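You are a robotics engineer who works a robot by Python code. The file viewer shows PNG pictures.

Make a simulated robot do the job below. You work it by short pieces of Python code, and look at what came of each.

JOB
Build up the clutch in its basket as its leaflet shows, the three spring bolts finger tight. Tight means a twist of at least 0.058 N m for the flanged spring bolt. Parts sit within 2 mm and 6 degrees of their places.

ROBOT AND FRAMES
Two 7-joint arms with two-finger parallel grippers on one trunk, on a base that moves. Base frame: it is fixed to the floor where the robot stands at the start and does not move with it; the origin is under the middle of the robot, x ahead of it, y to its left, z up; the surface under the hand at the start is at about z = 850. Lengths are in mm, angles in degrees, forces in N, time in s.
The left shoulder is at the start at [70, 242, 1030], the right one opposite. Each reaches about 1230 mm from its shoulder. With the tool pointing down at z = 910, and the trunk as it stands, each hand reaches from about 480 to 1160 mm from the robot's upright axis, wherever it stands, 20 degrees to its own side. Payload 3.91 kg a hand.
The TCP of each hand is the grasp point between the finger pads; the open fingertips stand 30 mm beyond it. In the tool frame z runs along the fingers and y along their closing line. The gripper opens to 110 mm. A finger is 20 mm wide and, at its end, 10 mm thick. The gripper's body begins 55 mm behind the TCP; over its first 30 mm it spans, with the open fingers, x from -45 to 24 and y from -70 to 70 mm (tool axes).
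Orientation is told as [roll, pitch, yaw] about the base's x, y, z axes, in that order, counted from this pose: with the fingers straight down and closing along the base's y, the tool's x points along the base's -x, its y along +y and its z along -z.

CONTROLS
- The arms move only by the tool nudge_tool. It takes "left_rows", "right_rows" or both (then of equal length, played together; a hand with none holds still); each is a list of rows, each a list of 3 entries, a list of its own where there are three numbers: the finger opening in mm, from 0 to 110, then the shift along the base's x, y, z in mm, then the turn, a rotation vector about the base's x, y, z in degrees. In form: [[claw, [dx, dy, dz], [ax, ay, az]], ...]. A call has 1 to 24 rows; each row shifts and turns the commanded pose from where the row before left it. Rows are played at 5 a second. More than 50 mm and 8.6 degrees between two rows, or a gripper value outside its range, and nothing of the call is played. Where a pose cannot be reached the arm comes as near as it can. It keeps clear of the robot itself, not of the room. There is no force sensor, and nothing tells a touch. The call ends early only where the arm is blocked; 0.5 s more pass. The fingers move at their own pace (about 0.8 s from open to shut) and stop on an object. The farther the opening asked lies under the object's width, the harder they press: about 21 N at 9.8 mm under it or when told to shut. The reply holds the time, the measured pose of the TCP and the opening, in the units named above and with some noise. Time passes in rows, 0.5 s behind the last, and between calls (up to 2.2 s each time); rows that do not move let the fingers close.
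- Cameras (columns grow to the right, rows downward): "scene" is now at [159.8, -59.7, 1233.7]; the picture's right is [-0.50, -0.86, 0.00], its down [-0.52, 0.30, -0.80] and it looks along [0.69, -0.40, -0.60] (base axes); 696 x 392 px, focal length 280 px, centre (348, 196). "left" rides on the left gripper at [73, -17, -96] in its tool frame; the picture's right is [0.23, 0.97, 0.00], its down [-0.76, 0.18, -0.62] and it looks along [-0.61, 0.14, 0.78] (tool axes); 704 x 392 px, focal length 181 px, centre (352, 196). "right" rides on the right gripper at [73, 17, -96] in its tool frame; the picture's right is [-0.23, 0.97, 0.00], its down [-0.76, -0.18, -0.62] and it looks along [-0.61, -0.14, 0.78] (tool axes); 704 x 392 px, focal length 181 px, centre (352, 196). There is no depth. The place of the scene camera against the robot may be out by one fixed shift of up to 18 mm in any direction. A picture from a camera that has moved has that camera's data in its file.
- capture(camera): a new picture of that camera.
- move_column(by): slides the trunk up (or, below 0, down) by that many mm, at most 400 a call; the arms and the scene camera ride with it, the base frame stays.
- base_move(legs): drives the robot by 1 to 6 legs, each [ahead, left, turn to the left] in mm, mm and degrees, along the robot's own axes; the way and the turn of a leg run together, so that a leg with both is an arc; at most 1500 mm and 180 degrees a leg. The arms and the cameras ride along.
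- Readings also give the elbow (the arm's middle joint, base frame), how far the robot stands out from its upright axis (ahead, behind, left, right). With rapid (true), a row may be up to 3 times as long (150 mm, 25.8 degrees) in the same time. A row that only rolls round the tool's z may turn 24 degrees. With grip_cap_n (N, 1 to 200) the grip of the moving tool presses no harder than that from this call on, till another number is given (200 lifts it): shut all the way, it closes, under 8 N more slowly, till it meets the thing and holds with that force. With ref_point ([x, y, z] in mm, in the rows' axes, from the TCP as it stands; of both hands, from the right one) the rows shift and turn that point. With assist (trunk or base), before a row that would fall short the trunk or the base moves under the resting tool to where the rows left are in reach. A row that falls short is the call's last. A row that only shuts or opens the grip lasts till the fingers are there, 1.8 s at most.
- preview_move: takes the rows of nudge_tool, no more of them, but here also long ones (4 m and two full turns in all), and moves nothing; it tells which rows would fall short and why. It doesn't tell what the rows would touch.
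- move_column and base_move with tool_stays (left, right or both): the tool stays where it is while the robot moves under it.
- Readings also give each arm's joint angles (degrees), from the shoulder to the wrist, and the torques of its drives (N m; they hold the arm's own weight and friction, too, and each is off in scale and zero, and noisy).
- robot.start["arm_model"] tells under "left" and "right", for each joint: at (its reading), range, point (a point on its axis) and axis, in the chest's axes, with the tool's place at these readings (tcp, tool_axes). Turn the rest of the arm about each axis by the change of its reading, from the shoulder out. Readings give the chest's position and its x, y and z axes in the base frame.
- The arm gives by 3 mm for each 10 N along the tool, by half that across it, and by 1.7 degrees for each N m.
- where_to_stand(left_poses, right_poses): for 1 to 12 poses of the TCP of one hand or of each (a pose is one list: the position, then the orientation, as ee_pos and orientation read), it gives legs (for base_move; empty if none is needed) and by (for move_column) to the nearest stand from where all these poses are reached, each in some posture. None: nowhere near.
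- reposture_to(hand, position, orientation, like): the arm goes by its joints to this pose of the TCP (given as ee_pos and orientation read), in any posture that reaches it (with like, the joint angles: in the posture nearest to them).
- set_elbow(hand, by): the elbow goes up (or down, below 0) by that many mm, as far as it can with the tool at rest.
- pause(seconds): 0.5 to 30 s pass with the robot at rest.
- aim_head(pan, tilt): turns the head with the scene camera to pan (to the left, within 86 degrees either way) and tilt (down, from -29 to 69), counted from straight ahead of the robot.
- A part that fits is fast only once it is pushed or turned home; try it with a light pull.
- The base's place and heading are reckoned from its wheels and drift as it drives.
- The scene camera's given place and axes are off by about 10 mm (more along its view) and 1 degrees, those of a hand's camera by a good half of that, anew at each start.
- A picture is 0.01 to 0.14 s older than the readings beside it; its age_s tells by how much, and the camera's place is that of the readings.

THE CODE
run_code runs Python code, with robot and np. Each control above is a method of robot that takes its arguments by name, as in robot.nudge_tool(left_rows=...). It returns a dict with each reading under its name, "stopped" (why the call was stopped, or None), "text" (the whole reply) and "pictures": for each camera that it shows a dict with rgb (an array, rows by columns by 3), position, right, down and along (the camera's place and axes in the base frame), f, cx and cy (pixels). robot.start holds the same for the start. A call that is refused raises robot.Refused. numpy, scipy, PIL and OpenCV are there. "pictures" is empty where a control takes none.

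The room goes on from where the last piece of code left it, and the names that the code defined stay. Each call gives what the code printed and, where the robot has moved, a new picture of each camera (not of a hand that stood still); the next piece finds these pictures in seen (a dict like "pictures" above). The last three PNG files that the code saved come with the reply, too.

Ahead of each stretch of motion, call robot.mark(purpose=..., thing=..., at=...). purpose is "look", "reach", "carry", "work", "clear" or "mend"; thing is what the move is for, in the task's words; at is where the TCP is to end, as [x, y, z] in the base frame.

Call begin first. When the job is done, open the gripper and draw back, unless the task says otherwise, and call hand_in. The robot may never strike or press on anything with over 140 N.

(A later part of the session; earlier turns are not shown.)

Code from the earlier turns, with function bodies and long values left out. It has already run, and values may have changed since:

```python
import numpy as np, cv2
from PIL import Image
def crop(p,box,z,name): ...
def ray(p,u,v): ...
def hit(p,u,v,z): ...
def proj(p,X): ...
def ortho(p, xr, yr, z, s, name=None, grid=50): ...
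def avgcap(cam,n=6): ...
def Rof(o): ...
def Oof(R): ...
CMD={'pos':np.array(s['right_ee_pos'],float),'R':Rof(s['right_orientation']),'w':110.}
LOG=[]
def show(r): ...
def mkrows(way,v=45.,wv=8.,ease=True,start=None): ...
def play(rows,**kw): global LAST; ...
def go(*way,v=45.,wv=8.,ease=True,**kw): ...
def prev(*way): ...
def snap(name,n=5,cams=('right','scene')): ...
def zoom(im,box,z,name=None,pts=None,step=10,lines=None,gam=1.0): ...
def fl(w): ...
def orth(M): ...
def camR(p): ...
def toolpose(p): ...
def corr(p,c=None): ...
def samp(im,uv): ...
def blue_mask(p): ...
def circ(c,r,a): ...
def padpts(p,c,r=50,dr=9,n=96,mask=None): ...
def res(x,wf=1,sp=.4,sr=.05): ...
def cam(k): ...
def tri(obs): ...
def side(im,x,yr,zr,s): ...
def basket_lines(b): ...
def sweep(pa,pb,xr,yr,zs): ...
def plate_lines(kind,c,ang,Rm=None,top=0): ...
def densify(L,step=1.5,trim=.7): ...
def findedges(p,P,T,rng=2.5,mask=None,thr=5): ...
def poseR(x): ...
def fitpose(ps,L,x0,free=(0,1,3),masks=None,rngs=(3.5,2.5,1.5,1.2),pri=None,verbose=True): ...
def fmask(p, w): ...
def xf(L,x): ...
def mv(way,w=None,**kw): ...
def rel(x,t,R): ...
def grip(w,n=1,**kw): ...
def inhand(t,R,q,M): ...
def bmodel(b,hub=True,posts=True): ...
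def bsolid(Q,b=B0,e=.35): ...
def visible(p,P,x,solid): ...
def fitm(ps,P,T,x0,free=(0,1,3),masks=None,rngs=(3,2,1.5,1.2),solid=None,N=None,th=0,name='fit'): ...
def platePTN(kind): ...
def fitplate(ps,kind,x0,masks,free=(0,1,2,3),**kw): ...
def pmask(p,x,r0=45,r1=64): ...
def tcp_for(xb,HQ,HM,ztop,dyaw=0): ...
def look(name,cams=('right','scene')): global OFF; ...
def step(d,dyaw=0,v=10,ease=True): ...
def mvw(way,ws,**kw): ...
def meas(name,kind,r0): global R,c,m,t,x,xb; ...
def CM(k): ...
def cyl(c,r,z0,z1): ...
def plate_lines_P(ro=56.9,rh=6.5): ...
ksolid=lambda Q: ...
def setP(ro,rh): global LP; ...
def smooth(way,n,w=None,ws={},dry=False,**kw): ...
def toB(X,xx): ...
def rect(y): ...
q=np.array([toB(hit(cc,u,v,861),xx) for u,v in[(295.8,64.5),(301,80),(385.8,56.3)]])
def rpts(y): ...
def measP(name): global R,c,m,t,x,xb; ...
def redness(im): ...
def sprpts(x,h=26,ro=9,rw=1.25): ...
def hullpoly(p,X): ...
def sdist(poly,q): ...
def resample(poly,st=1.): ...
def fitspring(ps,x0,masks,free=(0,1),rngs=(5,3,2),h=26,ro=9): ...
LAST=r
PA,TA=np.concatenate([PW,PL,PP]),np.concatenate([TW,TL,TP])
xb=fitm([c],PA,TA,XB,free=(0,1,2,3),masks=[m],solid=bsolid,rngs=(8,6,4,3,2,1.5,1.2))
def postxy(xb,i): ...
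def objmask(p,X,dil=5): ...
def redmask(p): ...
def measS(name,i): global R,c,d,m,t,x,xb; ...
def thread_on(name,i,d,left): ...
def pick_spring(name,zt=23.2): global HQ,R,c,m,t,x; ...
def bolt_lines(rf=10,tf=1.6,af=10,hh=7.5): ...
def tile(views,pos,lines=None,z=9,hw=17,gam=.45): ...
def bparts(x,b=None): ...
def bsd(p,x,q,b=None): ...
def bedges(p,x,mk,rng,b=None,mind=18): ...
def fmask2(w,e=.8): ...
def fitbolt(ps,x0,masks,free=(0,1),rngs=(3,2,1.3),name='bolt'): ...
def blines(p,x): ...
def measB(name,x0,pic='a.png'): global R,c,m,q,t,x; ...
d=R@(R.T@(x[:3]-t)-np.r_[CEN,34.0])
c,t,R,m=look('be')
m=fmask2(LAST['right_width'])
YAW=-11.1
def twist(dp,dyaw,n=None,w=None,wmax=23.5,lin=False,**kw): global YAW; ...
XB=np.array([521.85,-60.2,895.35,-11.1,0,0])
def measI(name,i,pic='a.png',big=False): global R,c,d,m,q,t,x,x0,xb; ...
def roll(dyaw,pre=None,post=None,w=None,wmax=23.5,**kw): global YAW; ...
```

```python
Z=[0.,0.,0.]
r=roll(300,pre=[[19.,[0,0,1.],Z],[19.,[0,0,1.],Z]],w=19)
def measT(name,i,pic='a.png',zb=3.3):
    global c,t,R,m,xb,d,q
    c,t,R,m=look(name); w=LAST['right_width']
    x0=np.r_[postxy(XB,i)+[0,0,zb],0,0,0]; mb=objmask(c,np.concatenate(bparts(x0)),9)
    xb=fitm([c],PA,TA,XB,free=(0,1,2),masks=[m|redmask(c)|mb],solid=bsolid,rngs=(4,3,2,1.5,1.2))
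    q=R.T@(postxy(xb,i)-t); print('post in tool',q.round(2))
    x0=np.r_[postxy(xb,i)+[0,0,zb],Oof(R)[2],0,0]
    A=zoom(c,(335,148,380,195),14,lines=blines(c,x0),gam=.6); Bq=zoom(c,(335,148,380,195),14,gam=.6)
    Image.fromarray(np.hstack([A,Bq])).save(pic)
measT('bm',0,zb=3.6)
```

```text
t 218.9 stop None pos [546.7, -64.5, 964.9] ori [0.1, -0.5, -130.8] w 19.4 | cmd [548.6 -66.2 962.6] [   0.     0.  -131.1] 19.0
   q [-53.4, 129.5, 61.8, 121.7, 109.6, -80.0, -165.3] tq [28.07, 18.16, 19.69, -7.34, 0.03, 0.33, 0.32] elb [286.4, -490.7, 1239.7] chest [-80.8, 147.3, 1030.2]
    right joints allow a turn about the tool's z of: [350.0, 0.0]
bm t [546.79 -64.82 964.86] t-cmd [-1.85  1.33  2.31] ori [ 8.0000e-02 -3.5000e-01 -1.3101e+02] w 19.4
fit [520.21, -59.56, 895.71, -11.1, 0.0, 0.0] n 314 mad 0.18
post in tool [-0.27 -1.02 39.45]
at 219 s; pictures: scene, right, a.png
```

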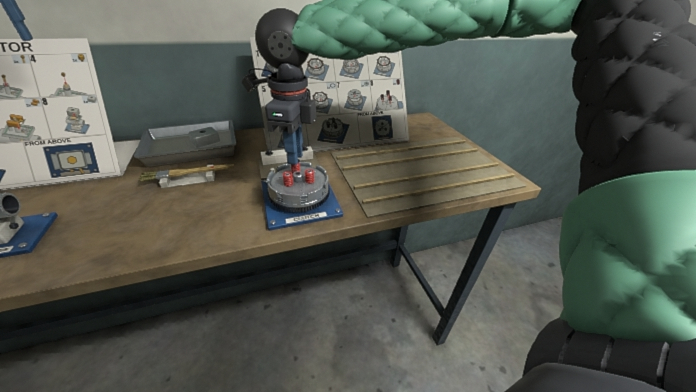

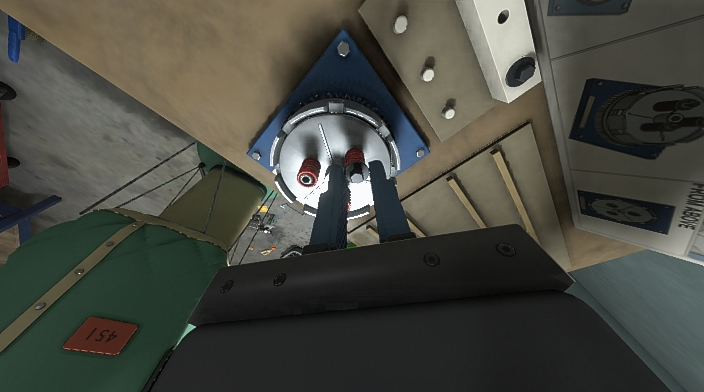

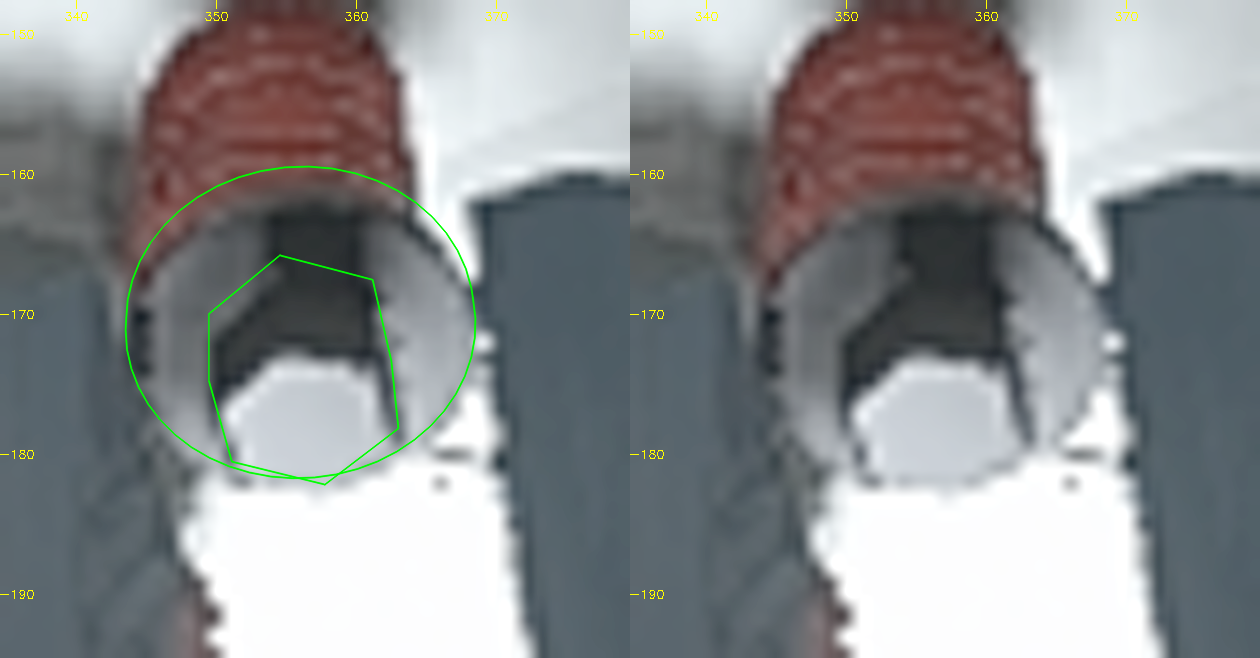

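```python
dl=R@np.array([q[0]+.15,q[1]+.47,0])
r=play([[19.,[float(dl[0]),float(dl[1]),-1.8],Z],[0.,Z,Z],[0.,Z,Z],[0.,Z,Z]])
measT('bn',0,'b.png')
def roll(dyaw,pre=None,post=None,w=None,wmax=23.5,dz=0,**kw):
    global YAW
    w=float(CMD['w'] if w is None else w); n=int(np.ceil(abs(dyaw)/wmax+1)); wt=np.ones(n)
    if n>3: wt[0]=wt[-1]=.5
    wt/=wt.sum(); rows=(pre or [])+[[w,[0.,0.,float(dz*k)],[0.,0.,float(dyaw*k)]] for k in wt]+(post or [])
    if dz: kw['rapid']=True
    r=play(rows,**kw); YAW+=dyaw
    for ln in r['text'].split('\n'):
        if 'reach' in ln or 'short' in ln or 'block' in ln: print('   ',ln)
    return r
r=roll(-300,wmax=21,dz=-.8)
measT('bo',0,zb=2.6)
```

```text
t 220.3 stop None pos [546.4, -64.3, 963.0] ori [0.0, -0.3, -130.9] w 10.2 | cmd [548.1 -65.9 960.8] [   0.     0.  -131.1] 0.0
   q [-53.5, 129.5, 61.8, 121.7, 109.6, -79.8, -165.3] tq [27.15, 17.69, 18.99, -9.0, -1.09, 0.42, 0.18] elb [287.4, -492.5, 1238.0] chest [-80.9, 147.1, 1030.1]
bn t [546.31 -64.63 963.33] t-cmd [-1.84  1.25  2.58] ori [-5.0000e-02 -2.0000e-01 -1.3097e+02] w 10.2
fit [520.11, -59.76, 895.77, -11.1, 0.0, 0.0] n 318 mad 0.2
post in tool [-0.42 -0.4  37.86]
t 223.9 stop None pos [546.2, -65.1, 962.3] ori [0.1, 0.0, -71.2] w 10.2 | cmd [548.1 -65.9 960. ] [  0.    0.  -71.1] 0.0
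   q [-38.8, 137.3, 42.9, 121.7, 117.6, -67.0, 129.3] tq [25.45, 22.59, 17.31, -7.94, 0.0, 1.52, 0.24] elb [262.2, -443.8, 1333.0] chest [-80.9, 147.4, 1028.5]
bo t [545.72 -65.05 962.11] t-cmd [-2.43  0.83  2.16] ori [ 6.000e-02  4.000e-02 -7.133e+01] w 10.2
fit [519.95, -60.47, 895.63, -11.1, 0.0, 0.0] n 367 mad 0.24
post in tool [-0.35 -0.42 36.78]
at 224 s; pictures: scene, right, b.png, a.png
```

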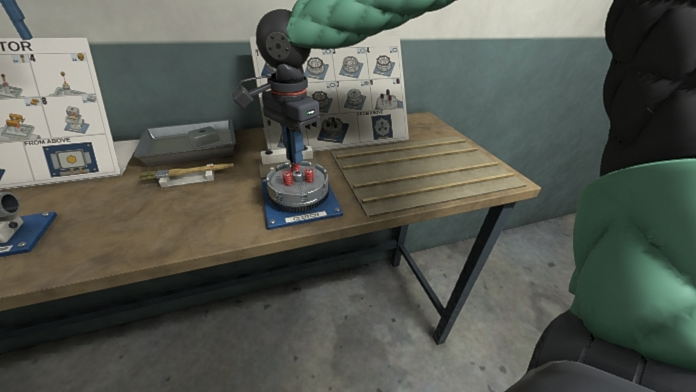

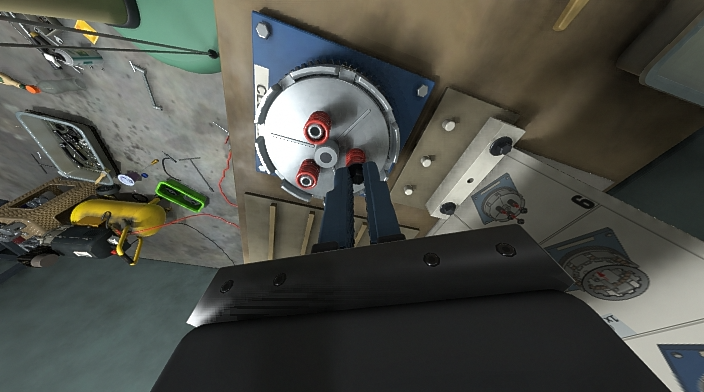

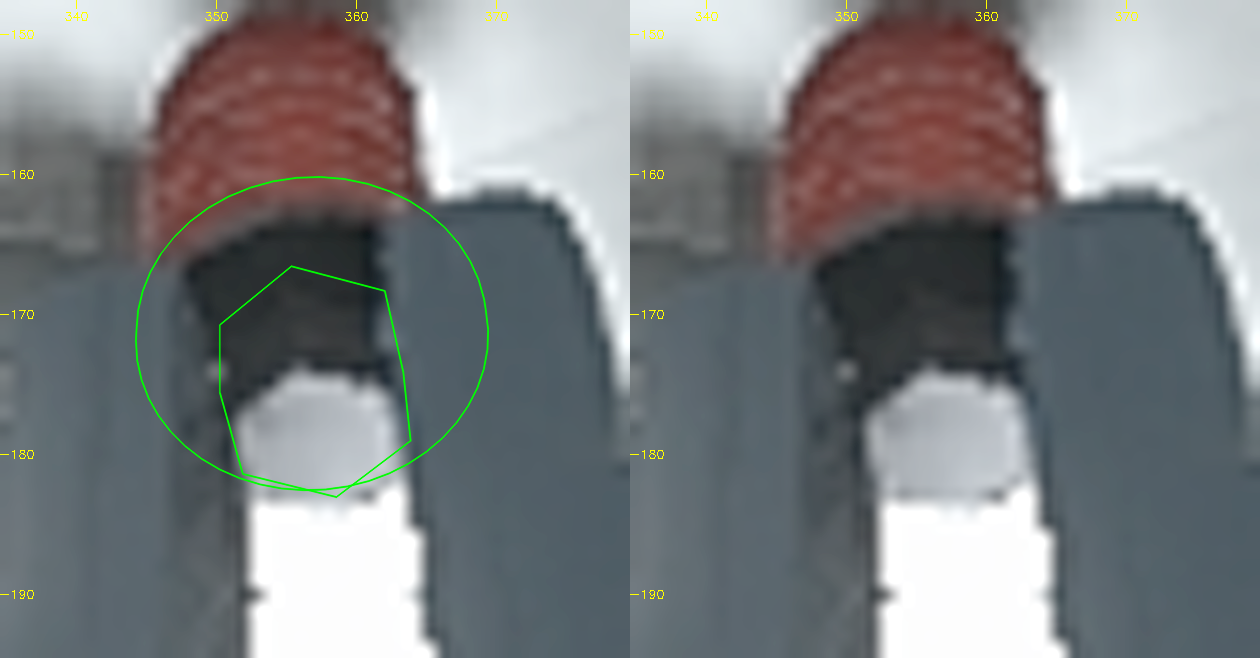

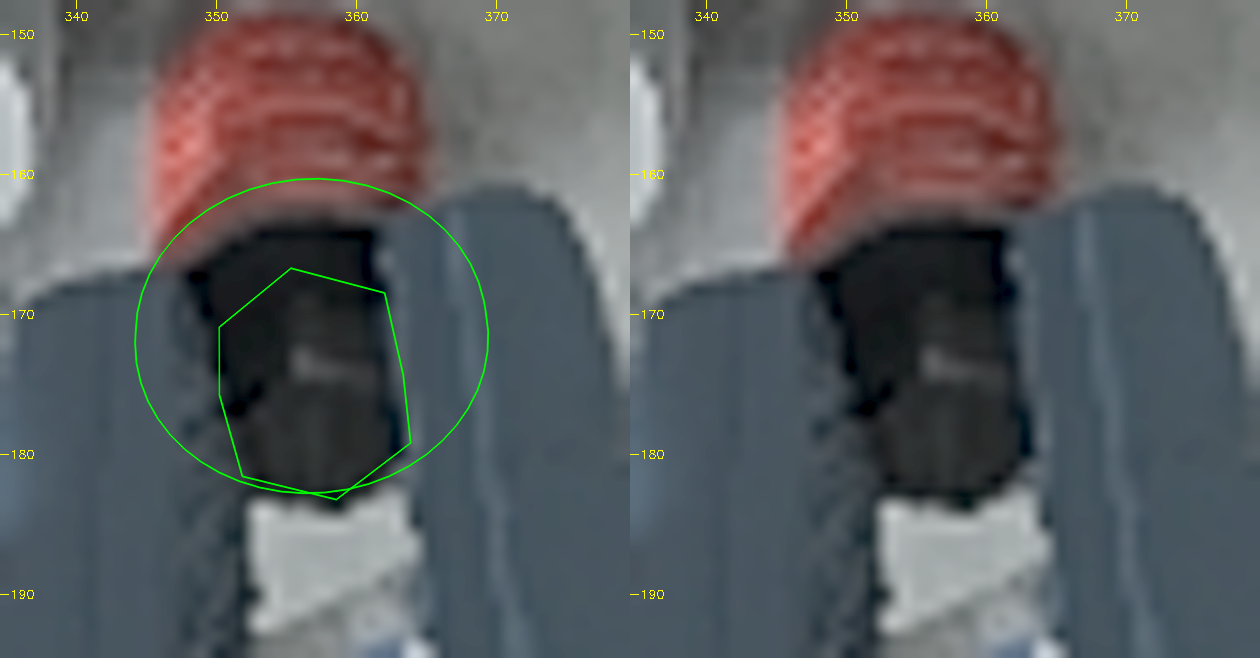

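```python
def cycle(name,i,zb,turn=300,up=1.8,down=-1.8,dz=-.8):
    roll(300 if YAW<-60 else 228.9-YAW,pre=[[19.,[0,0,up/2],Z],[19.,[0,0,up/2],Z]],w=19)
    measT(name+'0',i,'b.png',zb=zb)
    dl=R@np.array([q[0]+.35,q[1]+.45,0]); n_=np.linalg.norm(dl); print('off',dl.round(2))
    if n_>2.2: return False
    dl=dl*(.7 if n_>.5 else 0); dzz=float(np.clip(-(q[2]-(zb+34.1)),-3,0))
    play([[19.,[float(dl[0]),float(dl[1]),dzz],Z],[0.,Z,Z],[0.,Z,Z],[0.,Z,Z]])
    measT(name+'1',i,'c.png',zb=zb)
    if LAST['right_width']>10.9: return False
    roll(-turn,wmax=21,dz=dz*turn/300)
    measT(name+'2',i,'a.png',zb=zb+dz*turn/300); return True
cycle('bp',0,2.9)
```

```text
t 228.0 stop None pos [546.9, -64.8, 963.0] ori [0.1, -0.2, -130.8] w 19.3 | cmd [548.1 -65.9 961.8] [   0.     0.  -131.1] 19.0
   q [-54.8, 129.2, 63.5, 121.6, 108.8, -80.7, -164.9] tq [27.56, 18.25, 18.55, -6.69, -0.02, 0.17, 0.31] elb [286.9, -489.7, 1226.0] chest [-80.8, 147.7, 1028.8]
bp0 t [547.39 -64.77 962.43] t-cmd [-0.76  1.11  0.68] ori [   0.22   -0.18 -130.96] w 19.3
fit [519.84, -60.76, 895.71, -11.1, 0.0, 0.0] n 318 mad 0.19
post in tool [-1.97 -1.02 37.03]
off [-1.49 -0.85  0.  ]
t 229.0 stop None pos [547.3, -64.4, 962.2] ori [0.0, -0.2, -130.9] w 9.0 | cmd [547.1 -66.5 961.7] [   0.     0.  -131.1] 0.0
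   q [-53.1, 129.7, 61.4, 121.8, 109.6, -79.5, -165.3] tq [28.58, 17.35, 20.67, -7.08, -0.33, 0.26, 0.17] elb [285.2, -489.9, 1237.5] chest [-80.7, 147.5, 1028.8]
bp1 t [546.61 -64.51 962.41] t-cmd [-0.5   1.96  0.69] ori [ 2.0000e-02 -1.1000e-01 -1.3098e+02] w 9.0
fit [520.22, -59.88, 895.63, -11.1, 0.0, 0.0] n 318 mad 0.21
post in tool [-0.78 -0.42 37.09]
t 232.6 stop None pos [546.0, -64.4, 962.3] ori [0.3, -0.3, -71.3] w 9.0 | cmd [547.1 -66.5 960.9] [  0.    0.  -71.1] 0.0
   q [-38.5, 137.5, 42.5, 122.0, 117.3, -66.6, 129.6] tq [26.66, 22.65, 17.42, -7.25, 0.6, 0.46, 0.13] elb [261.8, -440.8, 1334.4] chest [-80.9, 147.7, 1029.1]
bp2 t [546.1  -64.34 961.11] t-cmd [-1.    2.13  0.19] ori [  0.28  -0.08 -71.37] w 9.0
fit [520.61, -60.06, 895.21, -11.1, 0.0, 0.0] n 365 mad 0.25
post in tool [-0.64 -0.38 36.2 ]
at 233 s; pictures: scene, b.png, c.png, a.png
```

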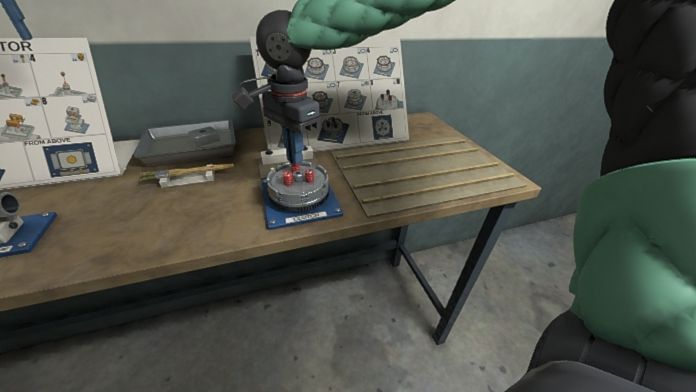

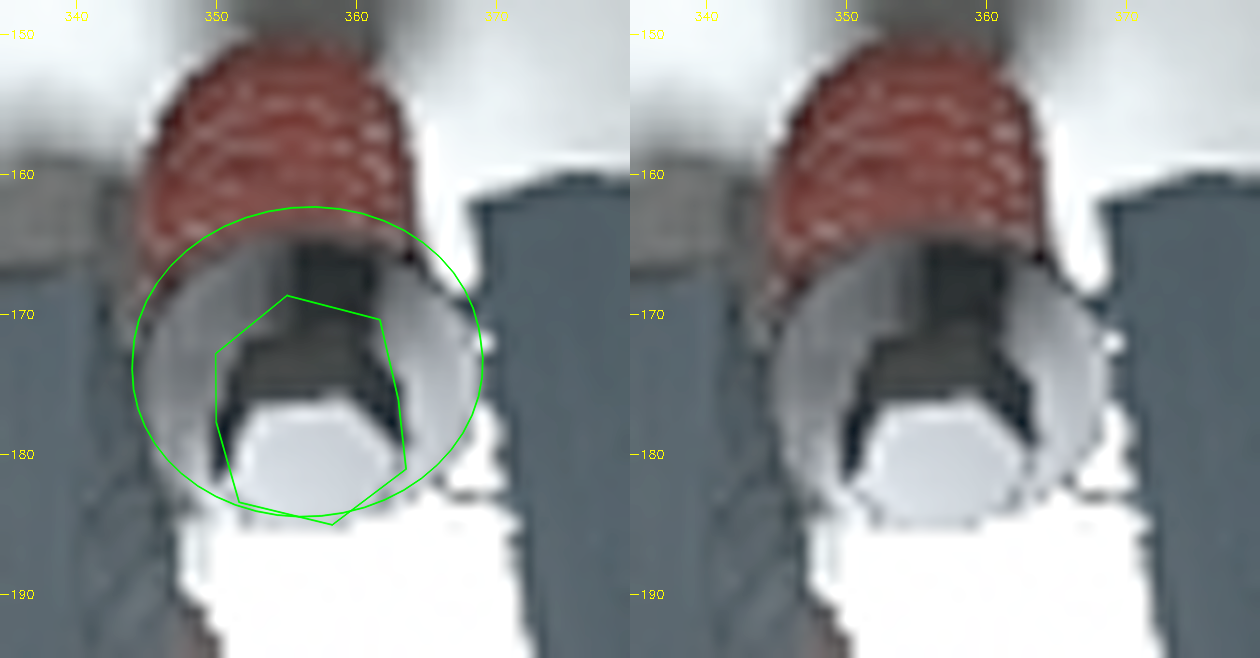

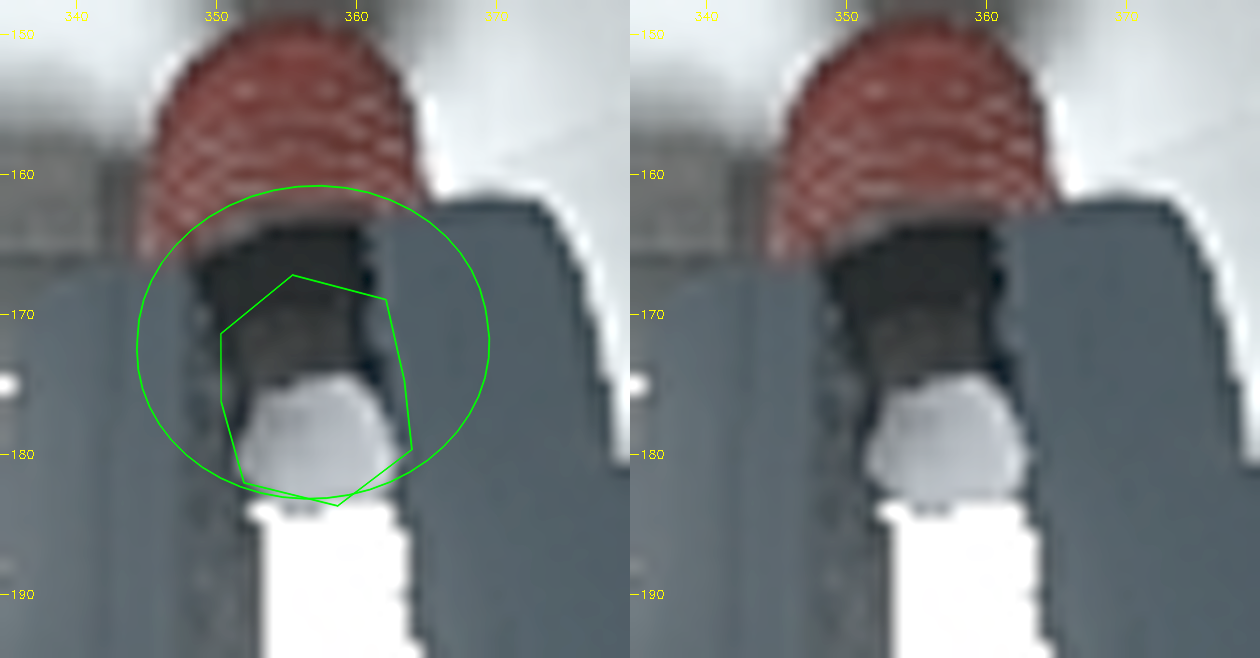

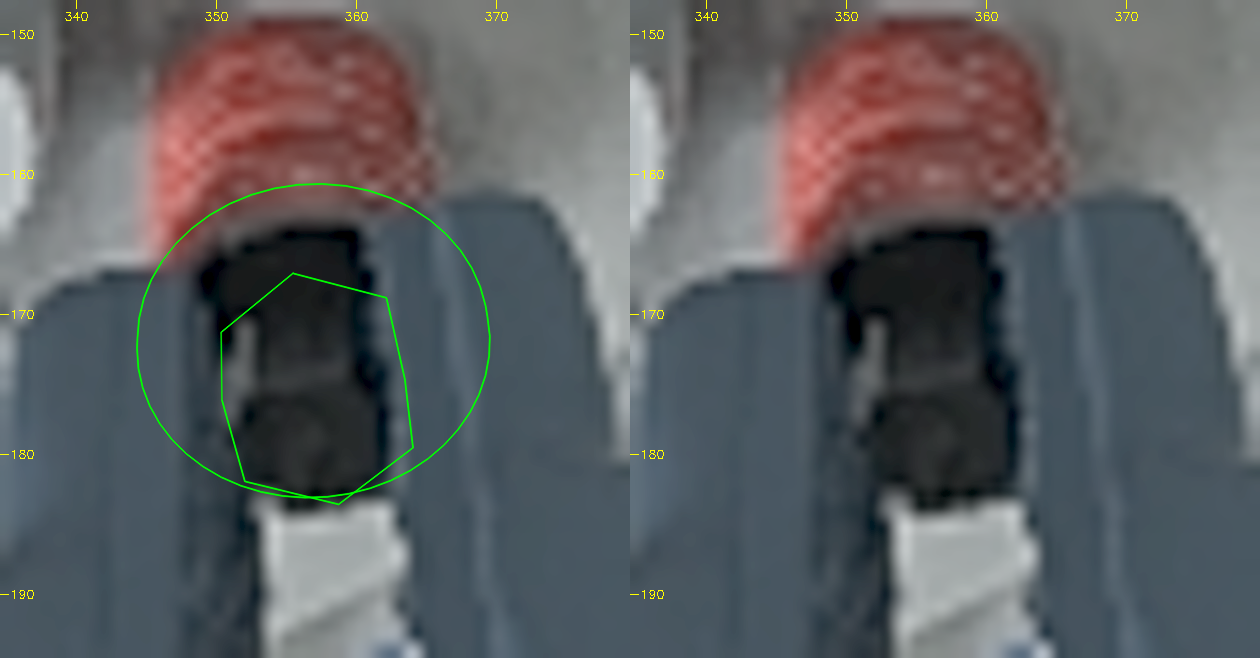

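```python
measT('t4_0',0,'a.png',zb=2.0)
zoom(c,(220,30,500,260),4,'b.png')
print({k:v for k,v in LAST.items() if k not in('pictures','text')})
```

```text
t4_0 t [546.1  -64.34 961.11] t-cmd [-1.    2.13  0.19] ori [  0.28  -0.08 -71.37] w 9.0
fit [520.62, -60.07, 895.21, -11.1, 0.0, 0.0] n 368 mad 0.25
post in tool [-0.65 -0.38 36.2 ]
{'stopped': None, 'clock': 232.6, 'left_ee_pos': [788.9, 363.1, 1165.6], 'left_orientation': [0.1, 0.2, 0.0], 'left_width': 110.2, 'left_joint angles': [104.0, 33.7, -75.1, 76.1, -83.8, 114.3, -134.7], 'left_joint torques': [50.61, -5.42, 15.4, -2.18, 0.05, 0.45, -0.8], 'left_elbow': [432.3, 660.4, 1153.3], 'right_ee_pos': [546.0, -64.4, 962.3], 'right_orientation': [0.3, -0.3, -71.3], 'right_width': 9.0, 'right_joint angles': [-38.5, 137.5, 42.5, 122.0, 117.3, -66.6, 129.6], 'right_joint torques': [26.66, 22.65, 17.42, -7.25, 0.6, 0.46, 0.13], 'right_elbow': [261.8, -440.8, 1334.4], "right joints allow a turn about the tool's z of": [50.0, -310.0], 'trunk travel left (down, up)': [-475.0, 465.0], 'robot x, y, heading': [-95.5, 143.9, -0.0], 'stands out': [947.0, 270.0, 606.0, 686.0], 'chest position': [-80.9, 147.7, 1029.1], 'chest axes': [[1.0, -0.0002, -0.0098], [0.0002, 1.0, 0.0003], [0.0098, -0.0003, 1.0]], 'head pan, tilt': [-30.1, 36.3]}
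at 233 s; pictures: a.png, b.png
```

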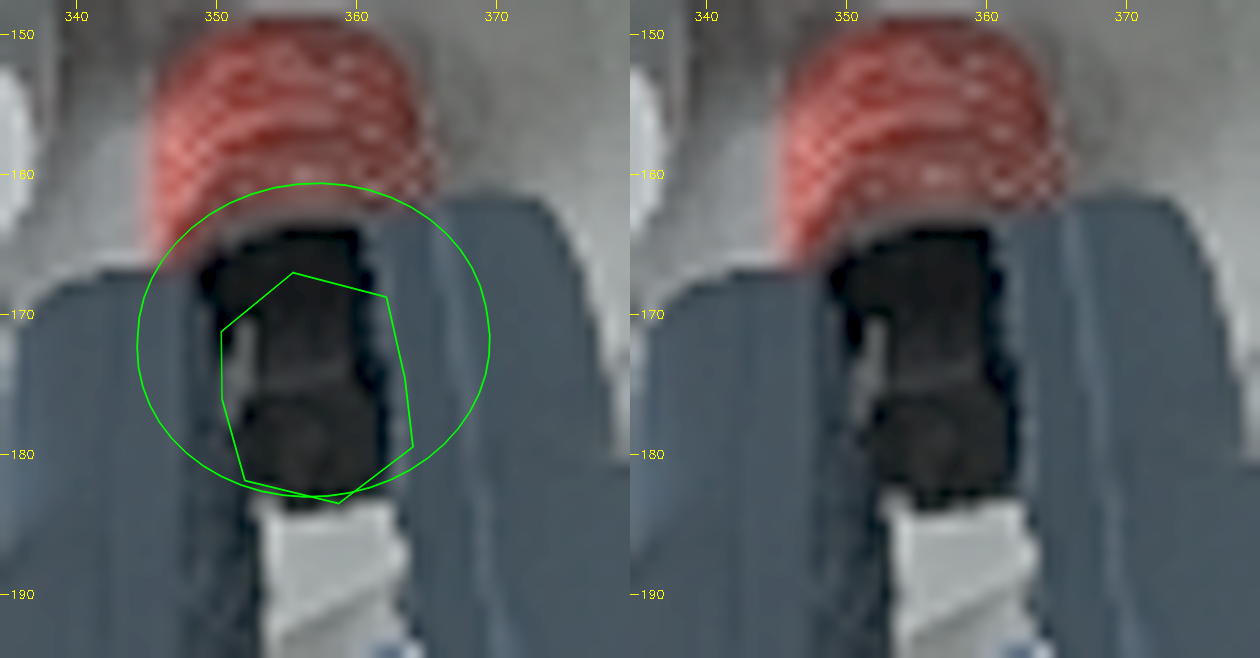

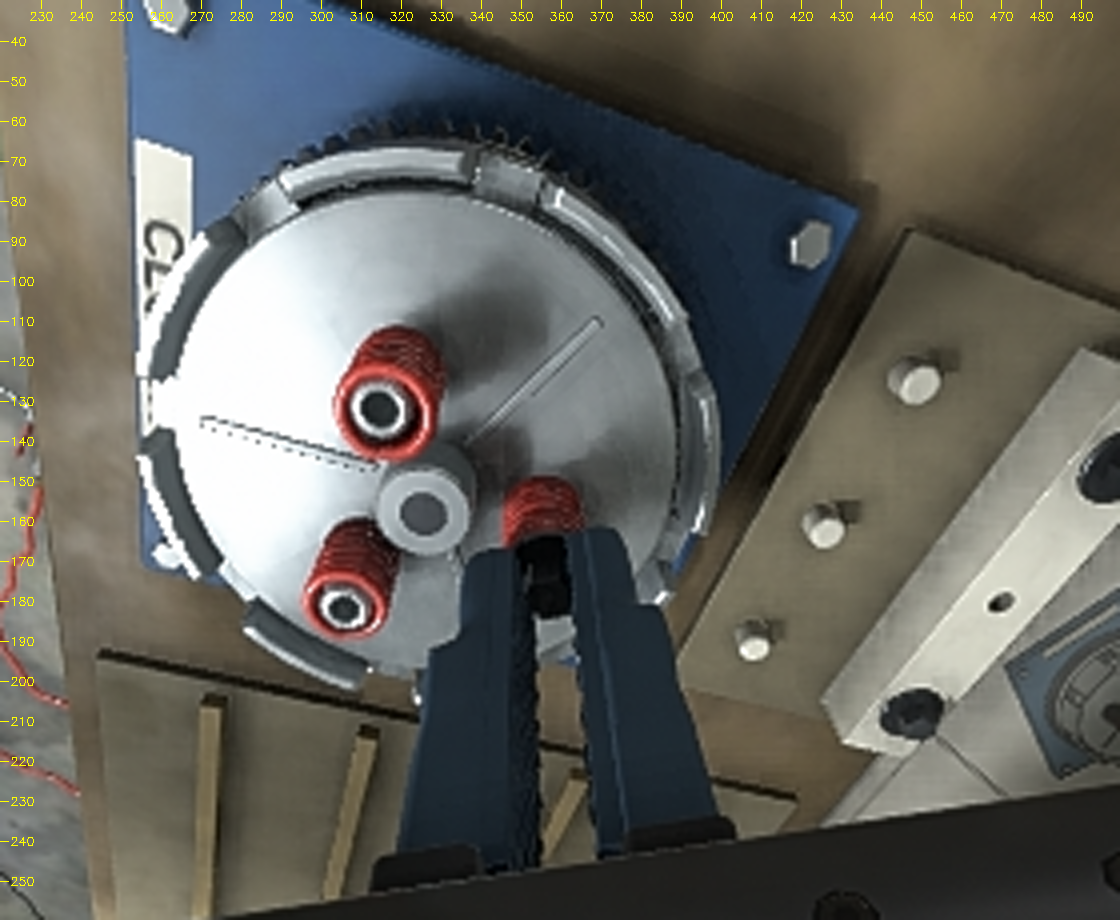

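```python
for l in LOG[-16:]: print(l['clock'],l['right_width'],l['right_orientation'],l['right_ee_pos'],l['right_joint angles'][-1],l['right_joint torques'])
r=robot.capture(camera='right'); print(r.keys()); print(r['text'][:1500])
```

```text
199.7 17.3 [0.2, 0.0, -11.0] [687.0, -93.6, 912.5] 61.0 [33.51, 17.06, 21.12, -8.47, -0.04, 0.44, 0.27]
201.1 10.4 [0.2, 0.0, -11.0] [687.2, -93.4, 912.8] 61.0 [33.44, 16.37, 21.09, -7.68, -0.02, 0.43, 0.22]
203.5 10.4 [0.2, 0.0, -11.0] [611.2, -76.5, 987.9] 66.3 [29.28, 19.6, 19.79, -8.32, -0.09, 0.28, 0.09]
206.5 10.4 [0.1, -0.3, -130.9] [548.2, -64.7, 984.2] -165.7 [28.29, 19.44, 19.37, -8.23, -0.07, 0.41, 0.41]
207.6 10.4 [0.1, -0.3, -131.2] [545.6, -65.0, 975.7] -165.2 [28.84, 20.35, 19.54, -6.56, -0.25, 0.45, 0.21]
208.6 10.4 [0.1, -0.3, -131.2] [544.3, -63.5, 973.8] -165.1 [28.56, 19.08, 19.85, -7.11, -0.23, 0.4, 0.17]
209.8 10.4 [0.1, -0.3, -131.2] [546.7, -64.9, 967.3] -165.1 [28.54, 18.23, 20.61, -7.23, -0.23, 0.46, 0.19]
210.8 10.4 [0.1, -0.4, -131.3] [546.1, -64.5, 964.9] -165.1 [27.5, 21.71, 19.57, -7.72, -0.44, 1.29, 0.24]
211.4 10.4 [0.1, -0.5, -131.3] [546.1, -64.4, 964.9] -165.1 [24.11, 22.98, 16.0, -6.9, -0.49, 2.17, 0.28]
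215.3 10.4 [-0.2, -0.3, -71.3] [547.2, -65.3, 962.9] 129.7 [28.48, 21.22, 19.37, -12.86, -0.91, 1.49, 0.24]
218.9 19.4 [0.1, -0.5, -130.8] [546.7, -64.5, 964.9] -165.3 [28.07, 18.16, 19.69, -7.34, 0.03, 0.33, 0.32]
220.3 10.2 [0.0, -0.3, -130.9] [546.4, -64.3, 963.0] -165.3 [27.15, 17.69, 18.99, -9.0, -1.09, 0.42, 0.18]
223.9 10.2 [0.1, 0.0, -71.2] [546.2, -65.1, 962.3] 129.3 [25.45, 22.59, 17.31, -7.94, 0.0, 1.52, 0.24]
228.0 19.3 [0.1, -0.2, -130.8] [546.9, -64.8, 963.0] -164.9 [27.56, 18.25, 18.55, -6.69, -0.02, 0.17, 0.31]
229.0 9.0 [0.0, -0.2, -130.9] [547.3, -64.4, 962.2] -165.3 [28.58, 17.35, 20.67, -7.08, -0.33, 0.26, 0.17]
232.6 9.0 [0.3, -0.3, -71.3] [546.0, -64.4, 962.3] 129.6 [26.66, 22.65, 17.42, -7.25, 0.6, 0.46, 0.13]
dict_keys(['stopped', 'text', 'taken', 'pictures'])
taken
at 233 s; pictures: none, as the robot has not moved
```

```python
robot.mark(purpose='work',thing='flanged spring bolt',at=[546,-64.5,962])
c_prev=c
roll(-35,wmax=14)
measT('t4_1',0,'a.png',zb=1.9)
A=zoom(c_prev,(338,152,376,192),14,gam=.45); Bq=zoom(c,(338,152,376,192),14,gam=.45)
Image.fromarray(np.hstack([A,Bq])).save('b.png')
```

```text
t 233.8 stop None pos [546.0, -64.4, 962.2] ori [0.3, -0.1, -105.9] w 9.0 | cmd [547.1 -66.5 960.9] [   0.     0.  -106.1] 0.0
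   q [-37.5, 138.4, 41.1, 121.9, 118.3, -65.7, 163.5] tq [26.3, 22.06, 17.1, -8.24, 0.39, 0.24, 0.2] elb [253.1, -435.8, 1346.9] chest [-80.8, 147.5, 1028.6]
t4_1 t [546.68 -64.49 961.68] t-cmd [-0.42  1.98  0.76] ori [ 2.3000e-01 -3.0000e-02 -1.0594e+02] w 9.0
fit [520.67, -60.13, 895.83, -11.1, 0.0, 0.0] n 345 mad 0.21
post in tool [-0.74 -0.44 36.15]
at 234 s; pictures: scene, right, a.png, b.png
```

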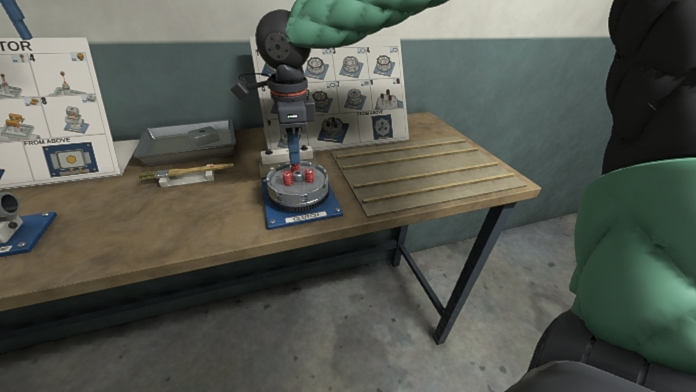

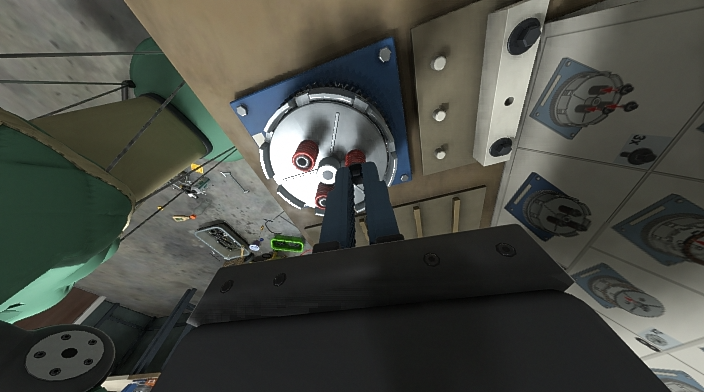

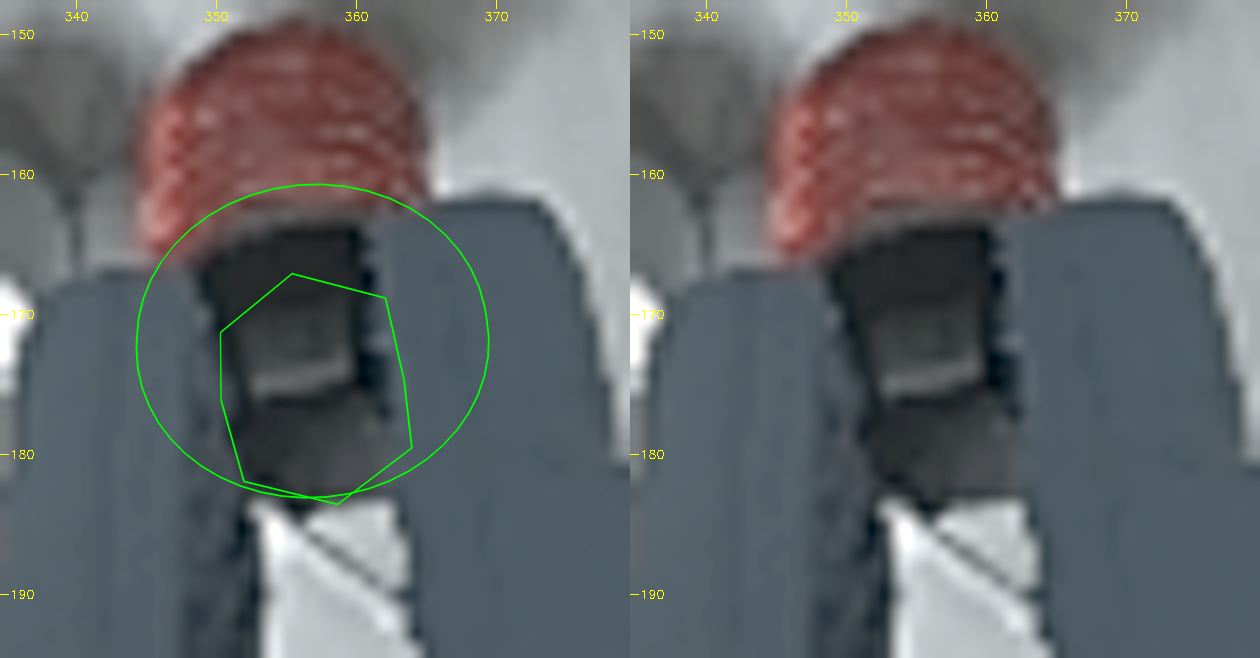

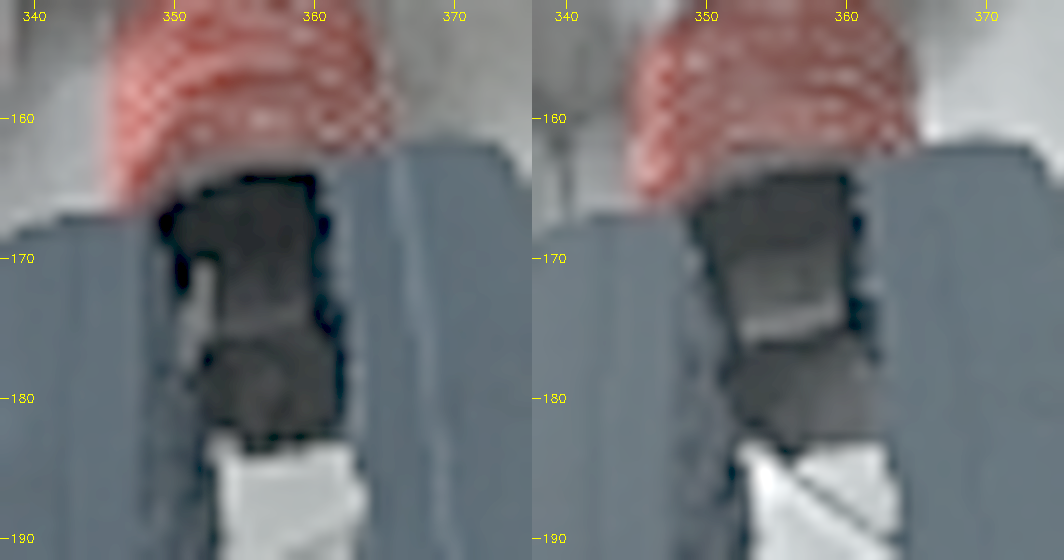

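```python
robot.mark(purpose='work',thing='flanged spring bolt',at=[546,-64.5,962])
roll(330,pre=[[19.,[0,0,1.5],Z],[19.,[0,0,1.5],Z]],w=19)
measT('t4_2',0,'a.png',zb=1.9)
print(YAW)
```

```text
t 237.7 stop None pos [545.2, -65.3, 965.5] ori [0.1, -0.4, -135.8] w 19.3 | cmd [547.1 -66.5 963.9] [   0.     0.  -136.1] 19.0
   q [-53.5, 129.6, 62.1, 121.7, 109.6, -80.1, -160.2] tq [28.54, 19.3, 19.92, -7.66, 0.02, 0.26, 0.33] elb [289.6, -489.4, 1232.4] chest [-80.4, 146.3, 1029.1]
t4_2 t [545.72 -64.81 965.1 ] t-cmd [-1.38  1.66  1.18] ori [ 2.0000e-02 -2.3000e-01 -1.3596e+02] w 19.3
fit [519.25, -60.23, 895.63, -11.1, 0.0, 0.0] n 312 mad 0.18
post in tool [-0.82 -0.37 39.77]
223.9
at 238 s; pictures: scene, right, a.png
```

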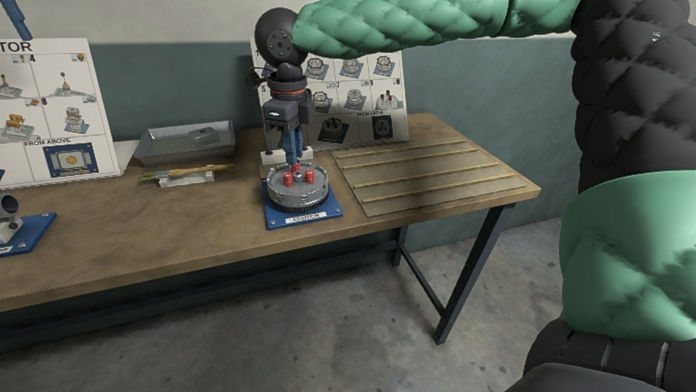

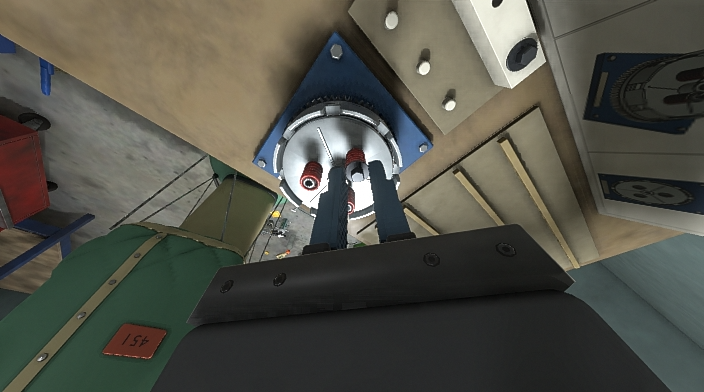

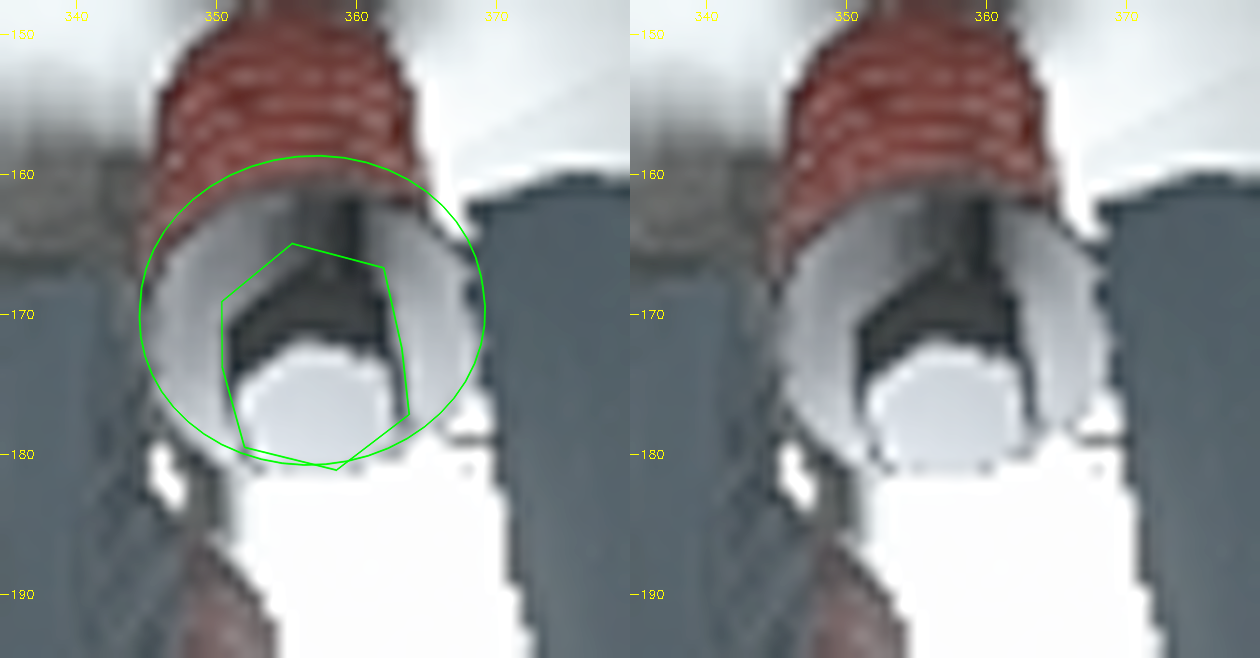

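```python
robot.mark(purpose='work',thing='flanged spring bolt',at=[546,-64.5,962])
play([[19.,[0,0,-2.0],Z],[12.,[0,0,-1.3],Z],[0.,Z,Z],[0.,Z,Z],[0.,Z,Z]])
measT('t4_3',0,'b.png',zb=1.9); c_prev=c
if LAST['right_width']<10.9:
    roll(-300,wmax=21,dz=-.4)
    measT('t4_4',0,'a.png',zb=1.5)
```

```text
t 238.9 stop None pos [546.0, -65.3, 962.0] ori [0.3, -0.4, -135.9] w 10.2 | cmd [547.1 -66.5 960.6] [   0.     0.  -136.1] 0.0
   q [-53.6, 129.6, 61.9, 121.9, 109.2, -79.9, -159.9] tq [28.48, 20.2, 20.43, -8.99, -0.23, 0.75, 0.18] elb [286.4, -488.8, 1234.6] chest [-80.8, 146.3, 1029.1]
t4_3 t [545.61 -65.58 962.27] t-cmd [-1.49  0.89  1.65] ori [   0.32   -0.27 -136.03] w 10.2
fit [519.66, -60.71, 895.74, -11.1, 0.0, 0.0] n 320 mad 0.2
post in tool [-0.23 -0.41 36.84]
t 242.5 stop None pos [547.4, -65.1, 962.7] ori [0.1, -0.3, -76.0] w 10.2 | cmd [547.1 -66.5 960.2] [  0.    0.  -76.1] 0.0
   q [-39.2, 137.0, 43.4, 122.0, 116.7, -67.4, 134.8] tq [26.24, 22.68, 17.67, -6.85, 0.63, 0.35, 0.12] elb [261.3, -445.9, 1330.2] chest [-80.6, 146.6, 1028.6]
t4_4 t [546.64 -65.47 961.7 ] t-cmd [-0.46  1.    1.48] ori [  0.13  -0.34 -76.09] w 10.2
fit [520.88, -61.0, 896.46, -11.1, 0.0, 0.0] n 373 mad 0.24
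post in tool [-0.26 -0.45 35.54]
at 243 s; pictures: scene, right, b.png, a.png
```

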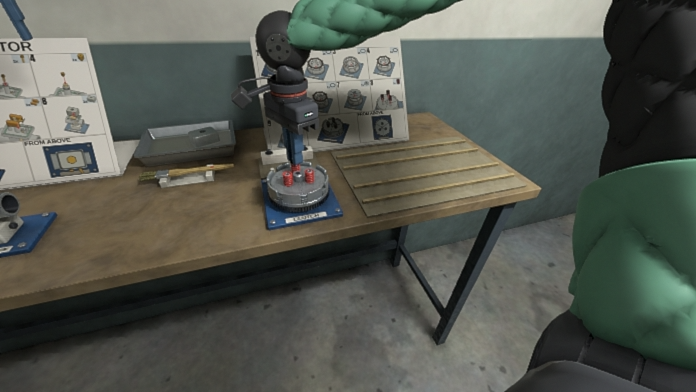

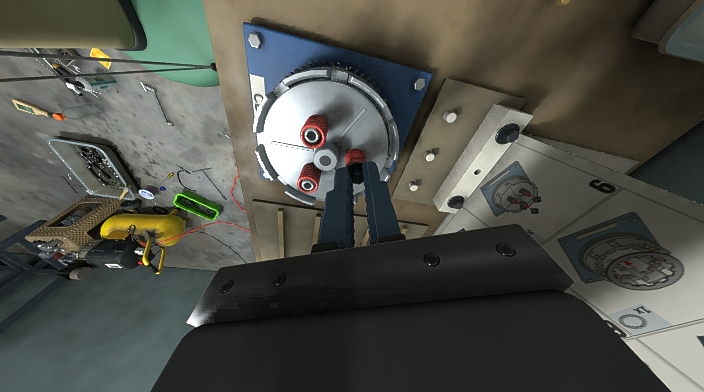

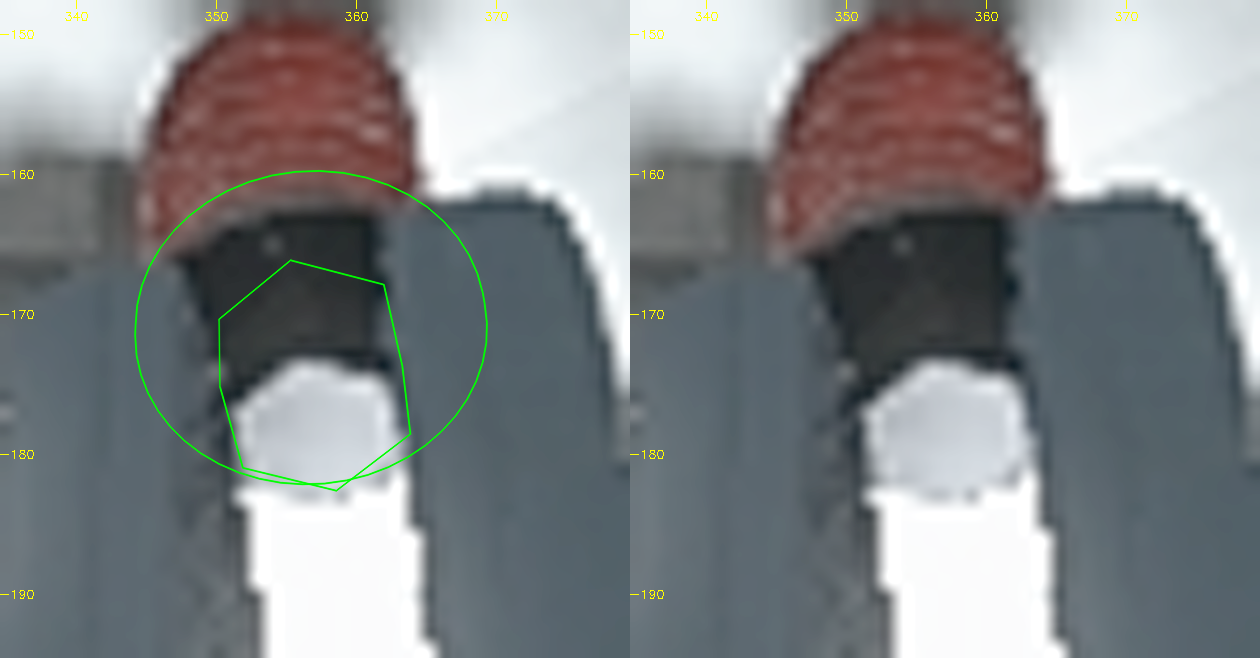

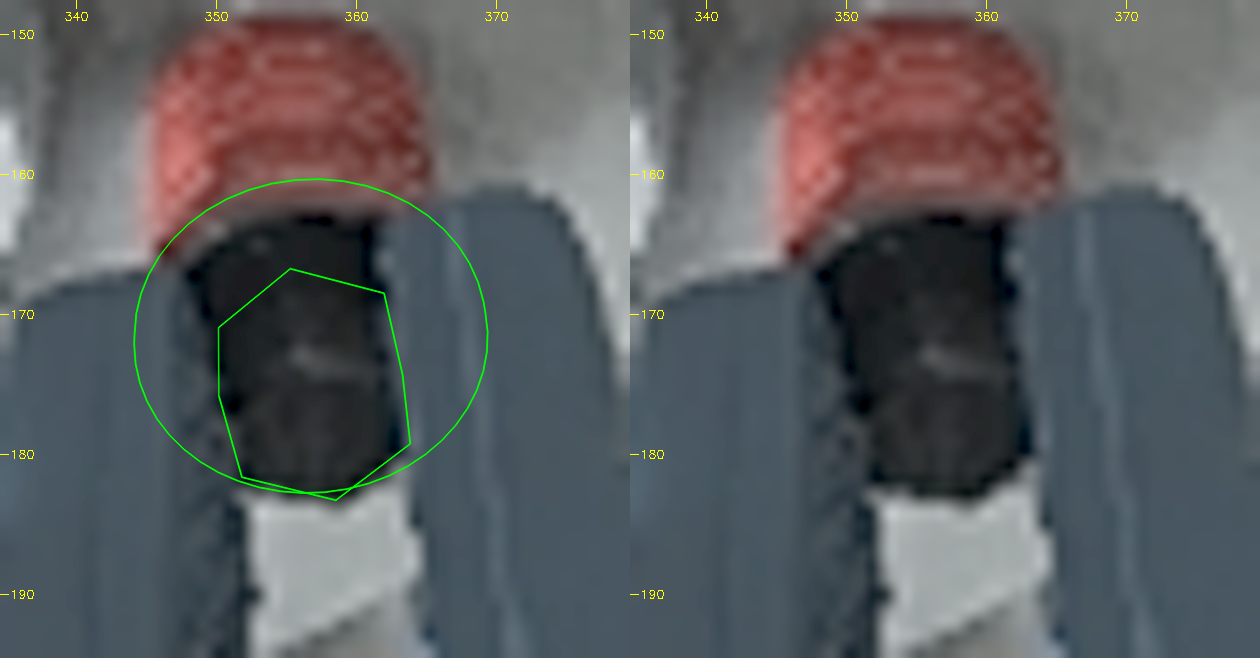

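```python
robot.mark(purpose='work',thing='flanged spring bolt',at=[546,-64.5,962])
c_prev=c
roll(-35,wmax=14)
measT('t4_5',0,'a.png',zb=1.5)
A=zoom(c_prev,(338,152,376,192),14,gam=.45); Bq=zoom(c,(338,152,376,192),14,gam=.45)
Image.fromarray(np.hstack([A,Bq])).save('b.png'); print(YAW)
```

```text
t 243.7 stop None pos [547.2, -65.1, 962.5] ori [0.3, -0.1, -111.2] w 10.2 | cmd [547.1 -66.5 960.2] [   0.     0.  -111.1] 0.0
   q [-35.2, 140.4, 37.8, 122.0, 120.3, -63.0, 167.3] tq [26.18, 22.81, 14.34, -6.87, 0.56, 0.05, -0.04] elb [251.2, -421.9, 1362.4] chest [-79.3, 146.8, 1029.4]
t4_5 t [546.94 -65.09 961.32] t-cmd [-0.16  1.38  1.1 ] ori [ 2.3000e-01  8.0000e-02 -1.1127e+02] w 10.2
fit [521.06, -60.29, 896.15, -11.1, 0.0, 0.0] n 326 mad 0.18
post in tool [-0.37 -0.41 35.47]
-111.1
at 244 s; pictures: scene, right, a.png, b.png
```

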